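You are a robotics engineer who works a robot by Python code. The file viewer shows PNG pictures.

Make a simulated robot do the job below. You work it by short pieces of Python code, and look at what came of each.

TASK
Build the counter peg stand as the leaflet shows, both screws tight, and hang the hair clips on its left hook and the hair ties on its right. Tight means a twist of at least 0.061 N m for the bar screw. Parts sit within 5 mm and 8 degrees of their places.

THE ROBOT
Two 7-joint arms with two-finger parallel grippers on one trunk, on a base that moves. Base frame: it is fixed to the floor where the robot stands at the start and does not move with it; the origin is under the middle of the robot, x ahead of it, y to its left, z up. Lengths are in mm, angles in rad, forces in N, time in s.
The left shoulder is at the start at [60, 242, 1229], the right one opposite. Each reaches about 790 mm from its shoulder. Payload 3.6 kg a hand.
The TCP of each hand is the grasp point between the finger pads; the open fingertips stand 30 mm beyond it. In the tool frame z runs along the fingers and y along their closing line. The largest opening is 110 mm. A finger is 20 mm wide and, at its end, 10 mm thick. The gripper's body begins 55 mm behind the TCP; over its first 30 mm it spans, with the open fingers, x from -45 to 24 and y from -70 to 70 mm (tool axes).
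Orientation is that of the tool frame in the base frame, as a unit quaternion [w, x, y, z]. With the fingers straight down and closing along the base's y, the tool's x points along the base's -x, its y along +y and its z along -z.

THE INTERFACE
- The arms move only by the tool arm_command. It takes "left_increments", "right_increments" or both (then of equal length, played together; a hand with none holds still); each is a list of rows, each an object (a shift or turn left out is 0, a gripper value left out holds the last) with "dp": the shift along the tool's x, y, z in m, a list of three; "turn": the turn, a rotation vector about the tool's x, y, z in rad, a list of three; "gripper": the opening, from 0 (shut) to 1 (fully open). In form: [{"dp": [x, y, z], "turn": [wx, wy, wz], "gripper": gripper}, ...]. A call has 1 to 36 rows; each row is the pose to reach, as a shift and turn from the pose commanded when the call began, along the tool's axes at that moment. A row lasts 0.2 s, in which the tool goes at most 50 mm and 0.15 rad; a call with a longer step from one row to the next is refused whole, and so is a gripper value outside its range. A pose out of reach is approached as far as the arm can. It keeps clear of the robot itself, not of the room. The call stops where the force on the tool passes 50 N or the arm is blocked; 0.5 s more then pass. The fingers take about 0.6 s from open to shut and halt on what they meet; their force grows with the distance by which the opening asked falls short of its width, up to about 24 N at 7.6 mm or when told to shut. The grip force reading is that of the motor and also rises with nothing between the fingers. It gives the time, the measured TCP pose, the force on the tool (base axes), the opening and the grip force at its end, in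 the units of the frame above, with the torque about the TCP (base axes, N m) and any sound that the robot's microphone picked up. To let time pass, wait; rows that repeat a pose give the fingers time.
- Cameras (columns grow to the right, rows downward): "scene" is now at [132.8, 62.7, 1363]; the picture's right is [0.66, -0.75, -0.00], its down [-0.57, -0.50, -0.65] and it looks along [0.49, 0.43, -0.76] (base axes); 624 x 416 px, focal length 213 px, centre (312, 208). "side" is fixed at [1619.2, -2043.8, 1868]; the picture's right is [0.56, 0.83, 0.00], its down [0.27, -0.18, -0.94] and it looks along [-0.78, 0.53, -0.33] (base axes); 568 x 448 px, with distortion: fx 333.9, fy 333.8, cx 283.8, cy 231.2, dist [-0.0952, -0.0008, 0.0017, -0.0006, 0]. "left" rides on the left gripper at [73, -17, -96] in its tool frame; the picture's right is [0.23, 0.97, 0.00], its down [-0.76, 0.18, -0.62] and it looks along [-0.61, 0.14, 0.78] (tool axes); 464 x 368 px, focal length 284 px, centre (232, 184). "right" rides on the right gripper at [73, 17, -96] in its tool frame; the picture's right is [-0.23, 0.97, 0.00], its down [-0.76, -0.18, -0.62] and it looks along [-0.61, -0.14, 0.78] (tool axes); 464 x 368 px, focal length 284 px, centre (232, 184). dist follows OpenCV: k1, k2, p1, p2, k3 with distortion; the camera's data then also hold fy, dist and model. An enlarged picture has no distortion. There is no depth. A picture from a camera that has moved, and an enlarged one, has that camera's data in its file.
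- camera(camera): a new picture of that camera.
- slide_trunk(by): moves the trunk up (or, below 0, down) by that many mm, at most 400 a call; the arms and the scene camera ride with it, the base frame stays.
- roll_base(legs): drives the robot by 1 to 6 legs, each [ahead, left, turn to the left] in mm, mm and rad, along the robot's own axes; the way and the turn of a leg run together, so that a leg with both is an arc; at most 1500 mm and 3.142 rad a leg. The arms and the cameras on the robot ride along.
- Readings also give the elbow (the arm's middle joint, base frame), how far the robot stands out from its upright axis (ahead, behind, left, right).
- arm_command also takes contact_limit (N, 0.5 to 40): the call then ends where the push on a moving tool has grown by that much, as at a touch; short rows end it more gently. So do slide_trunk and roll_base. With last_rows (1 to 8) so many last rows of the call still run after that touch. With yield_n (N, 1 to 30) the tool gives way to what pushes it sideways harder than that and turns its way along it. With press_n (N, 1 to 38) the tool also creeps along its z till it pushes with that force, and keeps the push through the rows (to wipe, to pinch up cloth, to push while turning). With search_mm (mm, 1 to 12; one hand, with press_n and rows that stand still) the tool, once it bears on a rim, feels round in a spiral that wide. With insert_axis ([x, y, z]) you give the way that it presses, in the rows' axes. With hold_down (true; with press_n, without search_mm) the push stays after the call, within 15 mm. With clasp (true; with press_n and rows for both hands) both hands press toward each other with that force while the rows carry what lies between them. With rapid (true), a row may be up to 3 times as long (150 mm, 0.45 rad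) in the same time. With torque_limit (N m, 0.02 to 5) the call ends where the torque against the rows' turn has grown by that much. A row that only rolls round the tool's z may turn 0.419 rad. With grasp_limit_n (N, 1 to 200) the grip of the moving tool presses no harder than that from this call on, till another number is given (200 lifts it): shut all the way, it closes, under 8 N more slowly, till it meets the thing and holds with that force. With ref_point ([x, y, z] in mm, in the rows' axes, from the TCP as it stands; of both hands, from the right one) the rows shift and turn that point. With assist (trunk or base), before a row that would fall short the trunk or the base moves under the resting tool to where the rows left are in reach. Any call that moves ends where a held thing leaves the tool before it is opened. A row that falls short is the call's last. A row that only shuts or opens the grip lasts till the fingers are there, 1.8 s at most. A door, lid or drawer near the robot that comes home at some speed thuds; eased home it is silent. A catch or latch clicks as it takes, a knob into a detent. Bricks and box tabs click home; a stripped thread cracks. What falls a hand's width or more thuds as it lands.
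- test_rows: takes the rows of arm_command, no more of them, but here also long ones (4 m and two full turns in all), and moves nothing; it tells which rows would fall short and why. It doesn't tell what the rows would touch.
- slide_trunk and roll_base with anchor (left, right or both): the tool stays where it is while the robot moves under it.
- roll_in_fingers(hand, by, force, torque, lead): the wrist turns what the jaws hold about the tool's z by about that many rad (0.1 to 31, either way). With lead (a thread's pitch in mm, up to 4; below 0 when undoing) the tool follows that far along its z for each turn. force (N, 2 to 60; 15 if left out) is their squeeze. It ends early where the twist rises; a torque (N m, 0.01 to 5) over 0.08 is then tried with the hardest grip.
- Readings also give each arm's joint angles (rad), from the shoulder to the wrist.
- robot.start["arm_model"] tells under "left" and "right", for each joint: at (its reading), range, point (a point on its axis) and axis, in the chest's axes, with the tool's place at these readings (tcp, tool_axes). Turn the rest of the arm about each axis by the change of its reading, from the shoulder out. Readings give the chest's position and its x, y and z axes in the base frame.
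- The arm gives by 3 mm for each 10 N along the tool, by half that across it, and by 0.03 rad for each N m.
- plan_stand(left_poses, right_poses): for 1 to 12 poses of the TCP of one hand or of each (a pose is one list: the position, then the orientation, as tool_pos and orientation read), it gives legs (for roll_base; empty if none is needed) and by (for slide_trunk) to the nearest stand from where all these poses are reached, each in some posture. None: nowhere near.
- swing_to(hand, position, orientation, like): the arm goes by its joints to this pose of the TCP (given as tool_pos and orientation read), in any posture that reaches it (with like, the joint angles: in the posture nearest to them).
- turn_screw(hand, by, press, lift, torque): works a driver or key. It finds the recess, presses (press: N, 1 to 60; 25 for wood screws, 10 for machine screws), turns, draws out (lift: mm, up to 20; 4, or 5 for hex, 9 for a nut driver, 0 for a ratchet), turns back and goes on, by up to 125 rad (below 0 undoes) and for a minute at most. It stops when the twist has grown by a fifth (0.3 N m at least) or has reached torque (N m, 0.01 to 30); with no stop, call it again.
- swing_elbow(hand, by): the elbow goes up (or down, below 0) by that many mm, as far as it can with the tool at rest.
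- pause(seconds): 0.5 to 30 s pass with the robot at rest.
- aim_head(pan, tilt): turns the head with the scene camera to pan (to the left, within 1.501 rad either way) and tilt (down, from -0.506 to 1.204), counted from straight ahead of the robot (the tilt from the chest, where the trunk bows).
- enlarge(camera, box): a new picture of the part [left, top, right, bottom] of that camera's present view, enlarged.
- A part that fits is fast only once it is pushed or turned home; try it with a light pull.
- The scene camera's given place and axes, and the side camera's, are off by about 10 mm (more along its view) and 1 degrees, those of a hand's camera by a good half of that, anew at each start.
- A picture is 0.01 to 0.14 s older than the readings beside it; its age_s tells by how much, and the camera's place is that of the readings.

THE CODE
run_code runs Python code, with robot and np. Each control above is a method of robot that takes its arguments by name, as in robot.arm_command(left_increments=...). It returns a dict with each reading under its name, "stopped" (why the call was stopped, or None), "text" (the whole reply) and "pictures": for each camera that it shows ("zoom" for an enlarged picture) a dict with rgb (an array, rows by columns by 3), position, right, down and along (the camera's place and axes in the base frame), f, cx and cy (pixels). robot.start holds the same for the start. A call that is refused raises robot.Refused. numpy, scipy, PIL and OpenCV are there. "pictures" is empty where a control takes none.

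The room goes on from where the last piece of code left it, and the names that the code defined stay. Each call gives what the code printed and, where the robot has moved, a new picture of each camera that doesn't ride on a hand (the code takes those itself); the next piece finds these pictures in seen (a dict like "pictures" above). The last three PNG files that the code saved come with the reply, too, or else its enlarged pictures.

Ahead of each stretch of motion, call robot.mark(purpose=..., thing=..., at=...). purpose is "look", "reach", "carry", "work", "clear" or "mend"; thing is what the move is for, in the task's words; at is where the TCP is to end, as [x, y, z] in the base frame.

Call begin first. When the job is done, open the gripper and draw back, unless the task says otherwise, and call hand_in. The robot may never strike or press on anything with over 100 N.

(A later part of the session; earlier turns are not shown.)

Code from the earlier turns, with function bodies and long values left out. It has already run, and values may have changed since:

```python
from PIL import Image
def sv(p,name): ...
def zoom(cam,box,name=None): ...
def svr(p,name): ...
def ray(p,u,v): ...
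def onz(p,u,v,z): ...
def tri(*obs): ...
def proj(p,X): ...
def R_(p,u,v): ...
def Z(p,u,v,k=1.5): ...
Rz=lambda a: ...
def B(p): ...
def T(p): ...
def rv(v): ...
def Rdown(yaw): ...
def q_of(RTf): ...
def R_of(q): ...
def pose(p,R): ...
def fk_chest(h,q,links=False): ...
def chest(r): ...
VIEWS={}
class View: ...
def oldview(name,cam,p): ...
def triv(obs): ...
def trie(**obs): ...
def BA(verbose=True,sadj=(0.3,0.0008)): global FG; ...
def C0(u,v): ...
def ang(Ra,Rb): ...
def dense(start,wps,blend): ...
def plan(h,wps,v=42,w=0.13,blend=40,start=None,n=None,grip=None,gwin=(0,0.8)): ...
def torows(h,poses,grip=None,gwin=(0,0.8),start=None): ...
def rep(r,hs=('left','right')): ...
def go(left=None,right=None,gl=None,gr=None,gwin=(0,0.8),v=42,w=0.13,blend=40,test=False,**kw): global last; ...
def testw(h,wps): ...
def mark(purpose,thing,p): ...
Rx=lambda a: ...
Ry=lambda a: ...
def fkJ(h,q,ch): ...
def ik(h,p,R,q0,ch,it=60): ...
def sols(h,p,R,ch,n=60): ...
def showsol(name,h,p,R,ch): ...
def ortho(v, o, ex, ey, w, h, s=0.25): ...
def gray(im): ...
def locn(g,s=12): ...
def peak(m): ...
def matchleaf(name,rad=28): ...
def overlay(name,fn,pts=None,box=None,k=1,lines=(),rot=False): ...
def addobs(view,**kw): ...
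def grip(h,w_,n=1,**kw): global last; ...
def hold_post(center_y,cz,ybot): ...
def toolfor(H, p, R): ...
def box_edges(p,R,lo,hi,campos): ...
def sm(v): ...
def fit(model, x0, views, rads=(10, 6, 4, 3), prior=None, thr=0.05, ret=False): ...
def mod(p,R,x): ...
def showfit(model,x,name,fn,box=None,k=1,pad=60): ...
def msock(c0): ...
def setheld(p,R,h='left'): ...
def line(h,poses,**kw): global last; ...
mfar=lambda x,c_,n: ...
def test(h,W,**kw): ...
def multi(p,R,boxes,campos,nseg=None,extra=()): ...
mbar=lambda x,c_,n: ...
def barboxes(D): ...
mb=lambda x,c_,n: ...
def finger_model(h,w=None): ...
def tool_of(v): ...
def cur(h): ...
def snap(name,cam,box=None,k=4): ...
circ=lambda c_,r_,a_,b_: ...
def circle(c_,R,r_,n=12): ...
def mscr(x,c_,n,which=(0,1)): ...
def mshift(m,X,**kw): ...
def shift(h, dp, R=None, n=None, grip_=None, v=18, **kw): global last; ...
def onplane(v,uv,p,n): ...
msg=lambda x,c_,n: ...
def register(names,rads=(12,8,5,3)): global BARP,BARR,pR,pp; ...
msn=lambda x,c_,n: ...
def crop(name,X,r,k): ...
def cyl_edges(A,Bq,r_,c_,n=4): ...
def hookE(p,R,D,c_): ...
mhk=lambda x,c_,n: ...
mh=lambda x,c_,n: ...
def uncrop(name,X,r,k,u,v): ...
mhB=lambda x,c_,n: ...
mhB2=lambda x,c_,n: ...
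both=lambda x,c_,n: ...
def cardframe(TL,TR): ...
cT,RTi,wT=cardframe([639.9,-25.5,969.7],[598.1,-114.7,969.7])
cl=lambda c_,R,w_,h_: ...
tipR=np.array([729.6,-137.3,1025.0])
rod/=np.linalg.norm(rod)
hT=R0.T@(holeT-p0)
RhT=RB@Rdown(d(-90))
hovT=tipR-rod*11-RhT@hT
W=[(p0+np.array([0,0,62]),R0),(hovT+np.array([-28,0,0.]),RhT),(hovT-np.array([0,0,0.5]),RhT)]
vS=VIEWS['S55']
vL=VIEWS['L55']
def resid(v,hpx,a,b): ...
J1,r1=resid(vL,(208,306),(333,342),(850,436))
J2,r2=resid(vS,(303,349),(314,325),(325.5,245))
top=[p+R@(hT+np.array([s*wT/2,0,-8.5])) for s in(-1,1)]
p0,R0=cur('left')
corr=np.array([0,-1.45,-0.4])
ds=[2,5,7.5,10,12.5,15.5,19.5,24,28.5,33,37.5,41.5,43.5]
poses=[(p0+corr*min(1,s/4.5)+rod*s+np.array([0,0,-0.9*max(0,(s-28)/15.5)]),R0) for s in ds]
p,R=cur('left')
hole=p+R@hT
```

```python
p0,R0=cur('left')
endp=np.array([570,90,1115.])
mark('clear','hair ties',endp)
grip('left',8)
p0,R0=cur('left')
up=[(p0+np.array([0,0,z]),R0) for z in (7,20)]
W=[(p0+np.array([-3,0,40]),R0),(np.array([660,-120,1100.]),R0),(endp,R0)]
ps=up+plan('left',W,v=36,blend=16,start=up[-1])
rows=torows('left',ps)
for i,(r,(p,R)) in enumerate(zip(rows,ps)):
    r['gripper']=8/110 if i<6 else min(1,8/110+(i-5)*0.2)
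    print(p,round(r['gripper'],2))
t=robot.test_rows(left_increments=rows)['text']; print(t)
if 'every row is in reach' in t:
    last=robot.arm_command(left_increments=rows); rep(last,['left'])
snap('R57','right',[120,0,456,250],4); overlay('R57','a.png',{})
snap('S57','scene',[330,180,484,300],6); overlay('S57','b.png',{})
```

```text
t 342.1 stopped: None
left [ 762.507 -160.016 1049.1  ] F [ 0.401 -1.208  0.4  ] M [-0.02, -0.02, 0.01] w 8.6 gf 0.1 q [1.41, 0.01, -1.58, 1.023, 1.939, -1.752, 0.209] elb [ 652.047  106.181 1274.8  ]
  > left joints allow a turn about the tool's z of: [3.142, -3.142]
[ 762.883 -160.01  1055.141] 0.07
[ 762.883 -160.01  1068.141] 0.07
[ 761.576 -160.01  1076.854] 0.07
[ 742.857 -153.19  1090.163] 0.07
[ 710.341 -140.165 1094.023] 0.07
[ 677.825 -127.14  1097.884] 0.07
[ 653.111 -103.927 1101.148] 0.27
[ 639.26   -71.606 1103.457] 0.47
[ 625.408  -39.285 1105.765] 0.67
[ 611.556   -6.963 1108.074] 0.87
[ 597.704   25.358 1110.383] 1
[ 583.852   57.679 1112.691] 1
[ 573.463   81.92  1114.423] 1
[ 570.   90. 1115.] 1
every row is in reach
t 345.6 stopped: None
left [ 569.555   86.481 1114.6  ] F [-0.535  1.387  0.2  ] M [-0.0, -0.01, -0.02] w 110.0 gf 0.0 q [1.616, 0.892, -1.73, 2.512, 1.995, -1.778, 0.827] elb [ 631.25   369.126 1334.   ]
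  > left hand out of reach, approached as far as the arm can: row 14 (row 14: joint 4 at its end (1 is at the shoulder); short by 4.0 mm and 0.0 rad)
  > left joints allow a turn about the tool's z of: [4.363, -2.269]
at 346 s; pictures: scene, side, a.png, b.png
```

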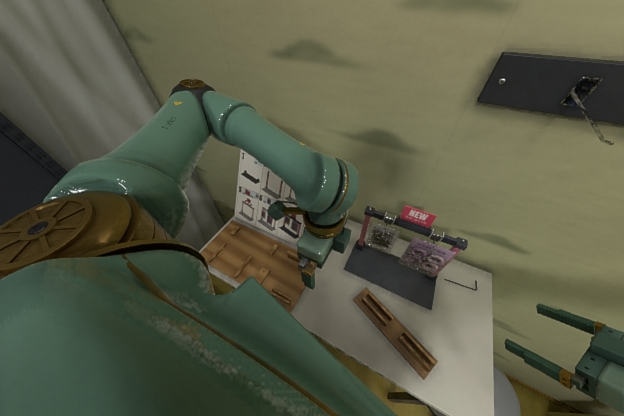

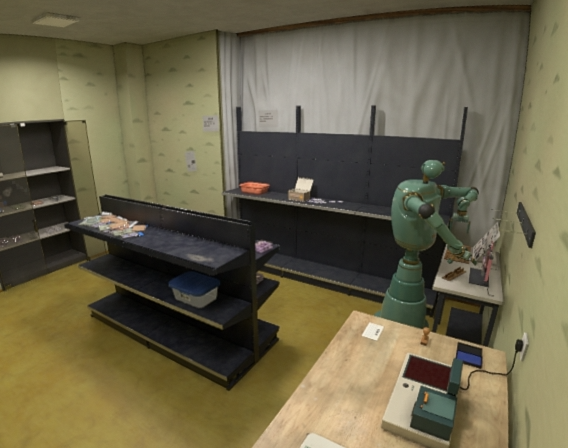

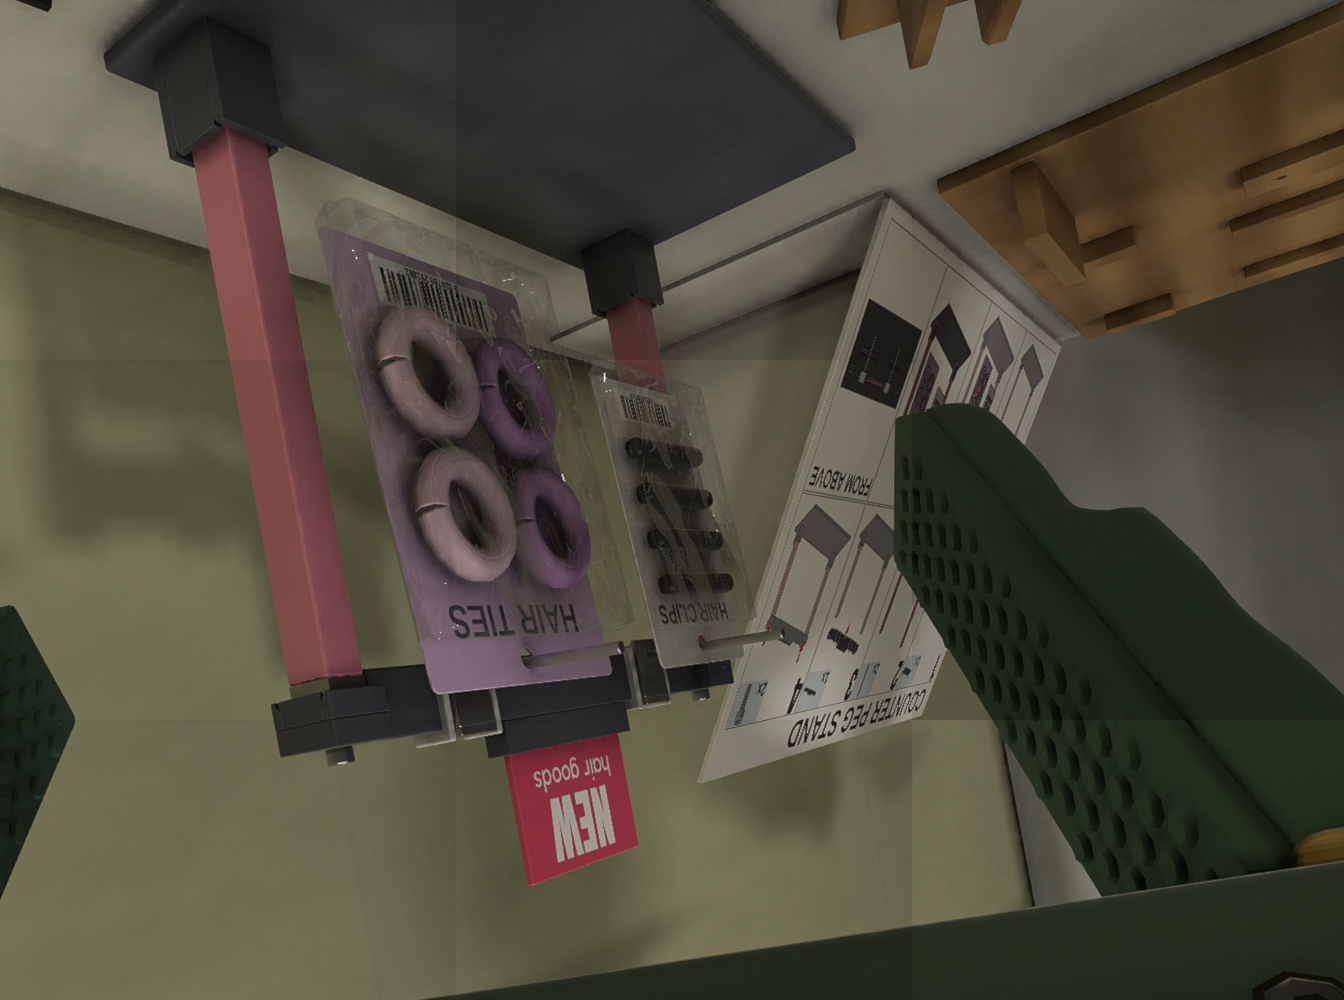

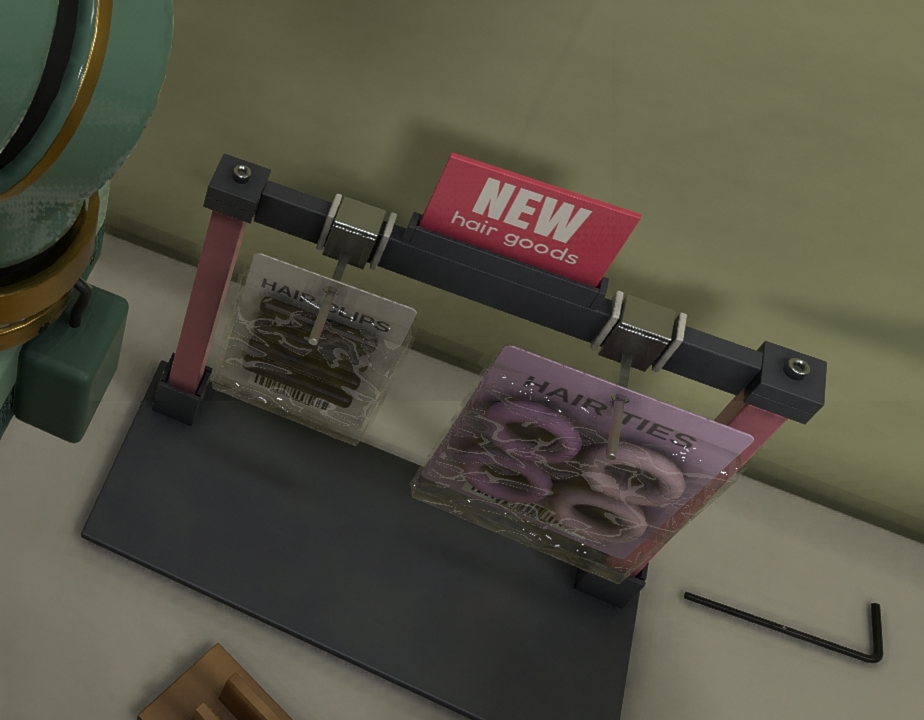

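```python
import time
time.sleep(2)
a=snap('R58','right',[180,40,370,230],5); time.sleep(0.4)
b=snap('R59','right',[180,40,370,230],5)
print('diff',np.abs(a.img.astype(float)-b.img).mean(),(np.abs(a.img.astype(float)-b.img).max(2)>40).sum())
Image.fromarray(b.img).rotate(180).save('a.png')
z=robot.enlarge(camera='right',box=[290,40,390,200])['pictures']['zoom']['rgb']
Image.fromarray(z).rotate(180).save('b.png')
z1=robot.enlarge(camera='right',box=[180,160,230,200])['pictures']['zoom']['rgb']
z2=robot.enlarge(camera='right',box=[270,148,320,188])['pictures']['zoom']['rgb']
Image.fromarray(np.hstack([z2[::-1,::-1],z1[::-1,::-1]])).save('c.png')
print(last['left_opening'] if 'left_opening' in last else [k for k in last if 'open' in k or 'grip' in k])
print(last['text'])
```

```text
diff 2.906804432132964 0
['left_gripper_width', 'left_gripper_force', 'right_gripper_width', 'right_gripper_force']
clock: 345.6
left_tool_pos: [470.3, 332.7, 1114.6]
left_orientation: [0.001, 0.54, 0.842, -0.001]
left_wrist_force: [-1.1, 1.0, 0.2]
left_wrist_torque: [0.0, -0.01, -0.02]
left_gripper_width: 110.0
left_gripper_force: 0.0
left_joint angles: [1.616, 0.892, -1.73, 2.512, 1.995, -1.778, 0.827]
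left_elbow: [398.7, 613.0, 1334.0]
left hand out of reach, approached as far as the arm can: row 14 (row 14: joint 4 at its end (1 is at the shoulder); short by 4.0 mm and 0.0 rad)
right_tool_pos: [717.5, -15.1, 1039.8]
right_orientation: [0.323, -0.605, 0.666, 0.294]
right_wrist_force: [-0.5, -0.1, -0.9]
right_wrist_torque: [-0.04, 0.03, -0.01]
right_gripper_width: 109.7
right_gripper_force: 0.0
right_joint angles: [1.866, 0.935, -2.569, 1.817, -2.84, -0.41, -2.009]
right_elbow: [576.1, -320.3, 1366.8]
left joints allow a turn about the tool's z of: [4.363, -2.269]
trunk travel left (down, up): [-455.0, 309.0]
robot x, y, heading: [244.5, 101.5, 0.216]
stands out: [507.0, 296.0, 532.0, 562.0]
chest position: [262.3, 106.0, 1342.3]
chest axes: [[0.9765, 0.2109, -0.0451], [-0.2111, 0.9775, 0.0001], [0.0441, 0.0094, 0.999]]
head pan, tilt: [0.723, 0.86]
at 346 s; pictures: a.png, b.png, c.png
```

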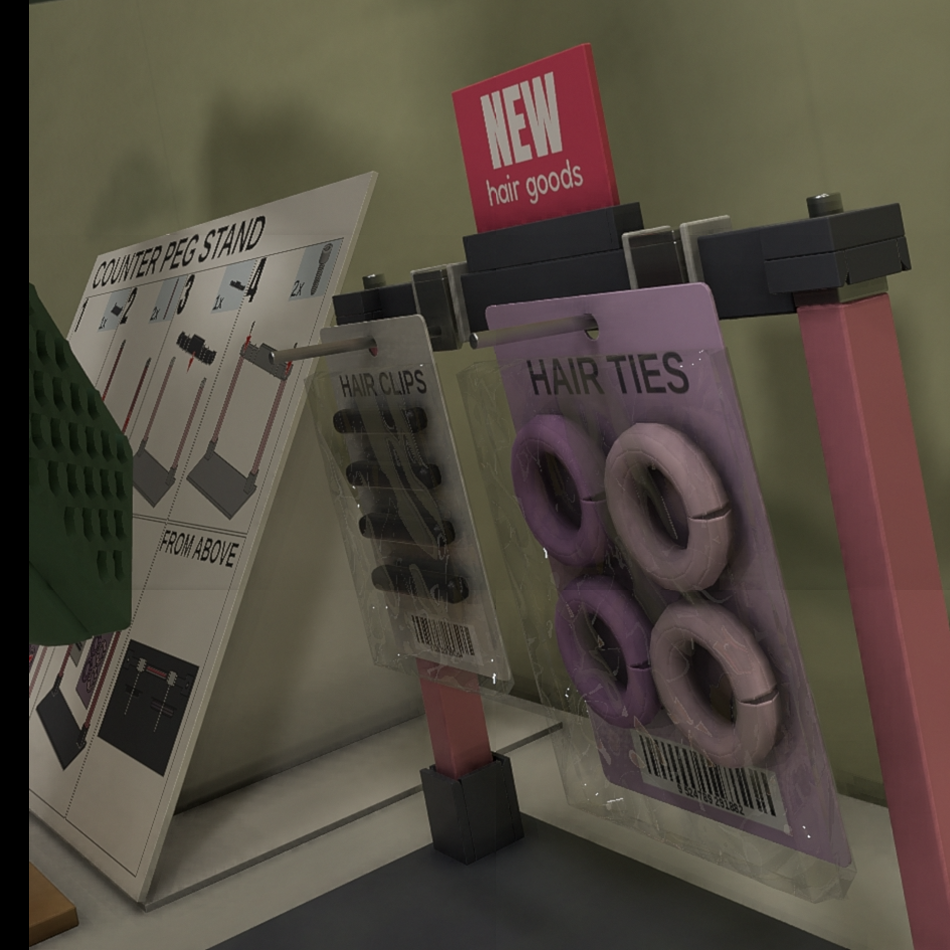

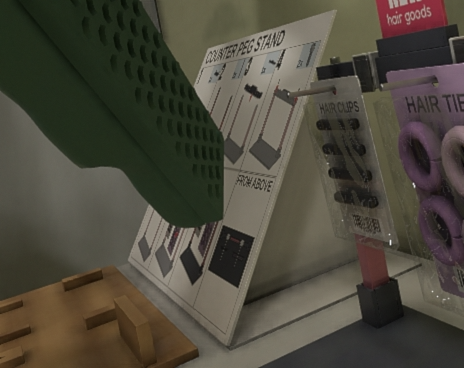

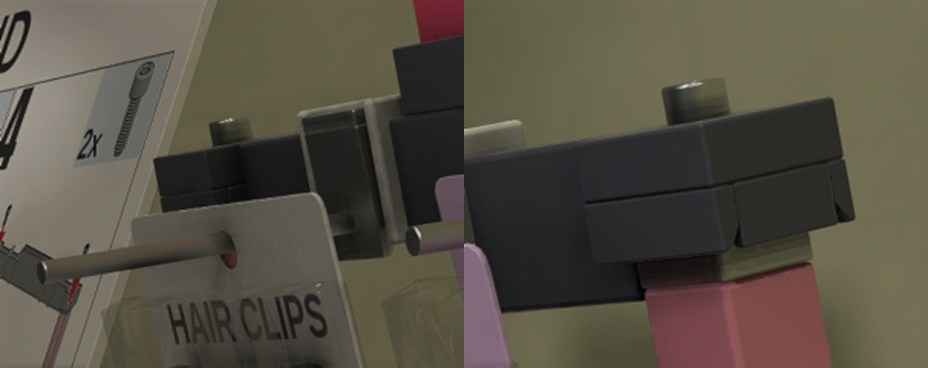

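Request:
hand_in()

```text
Handed in.
```

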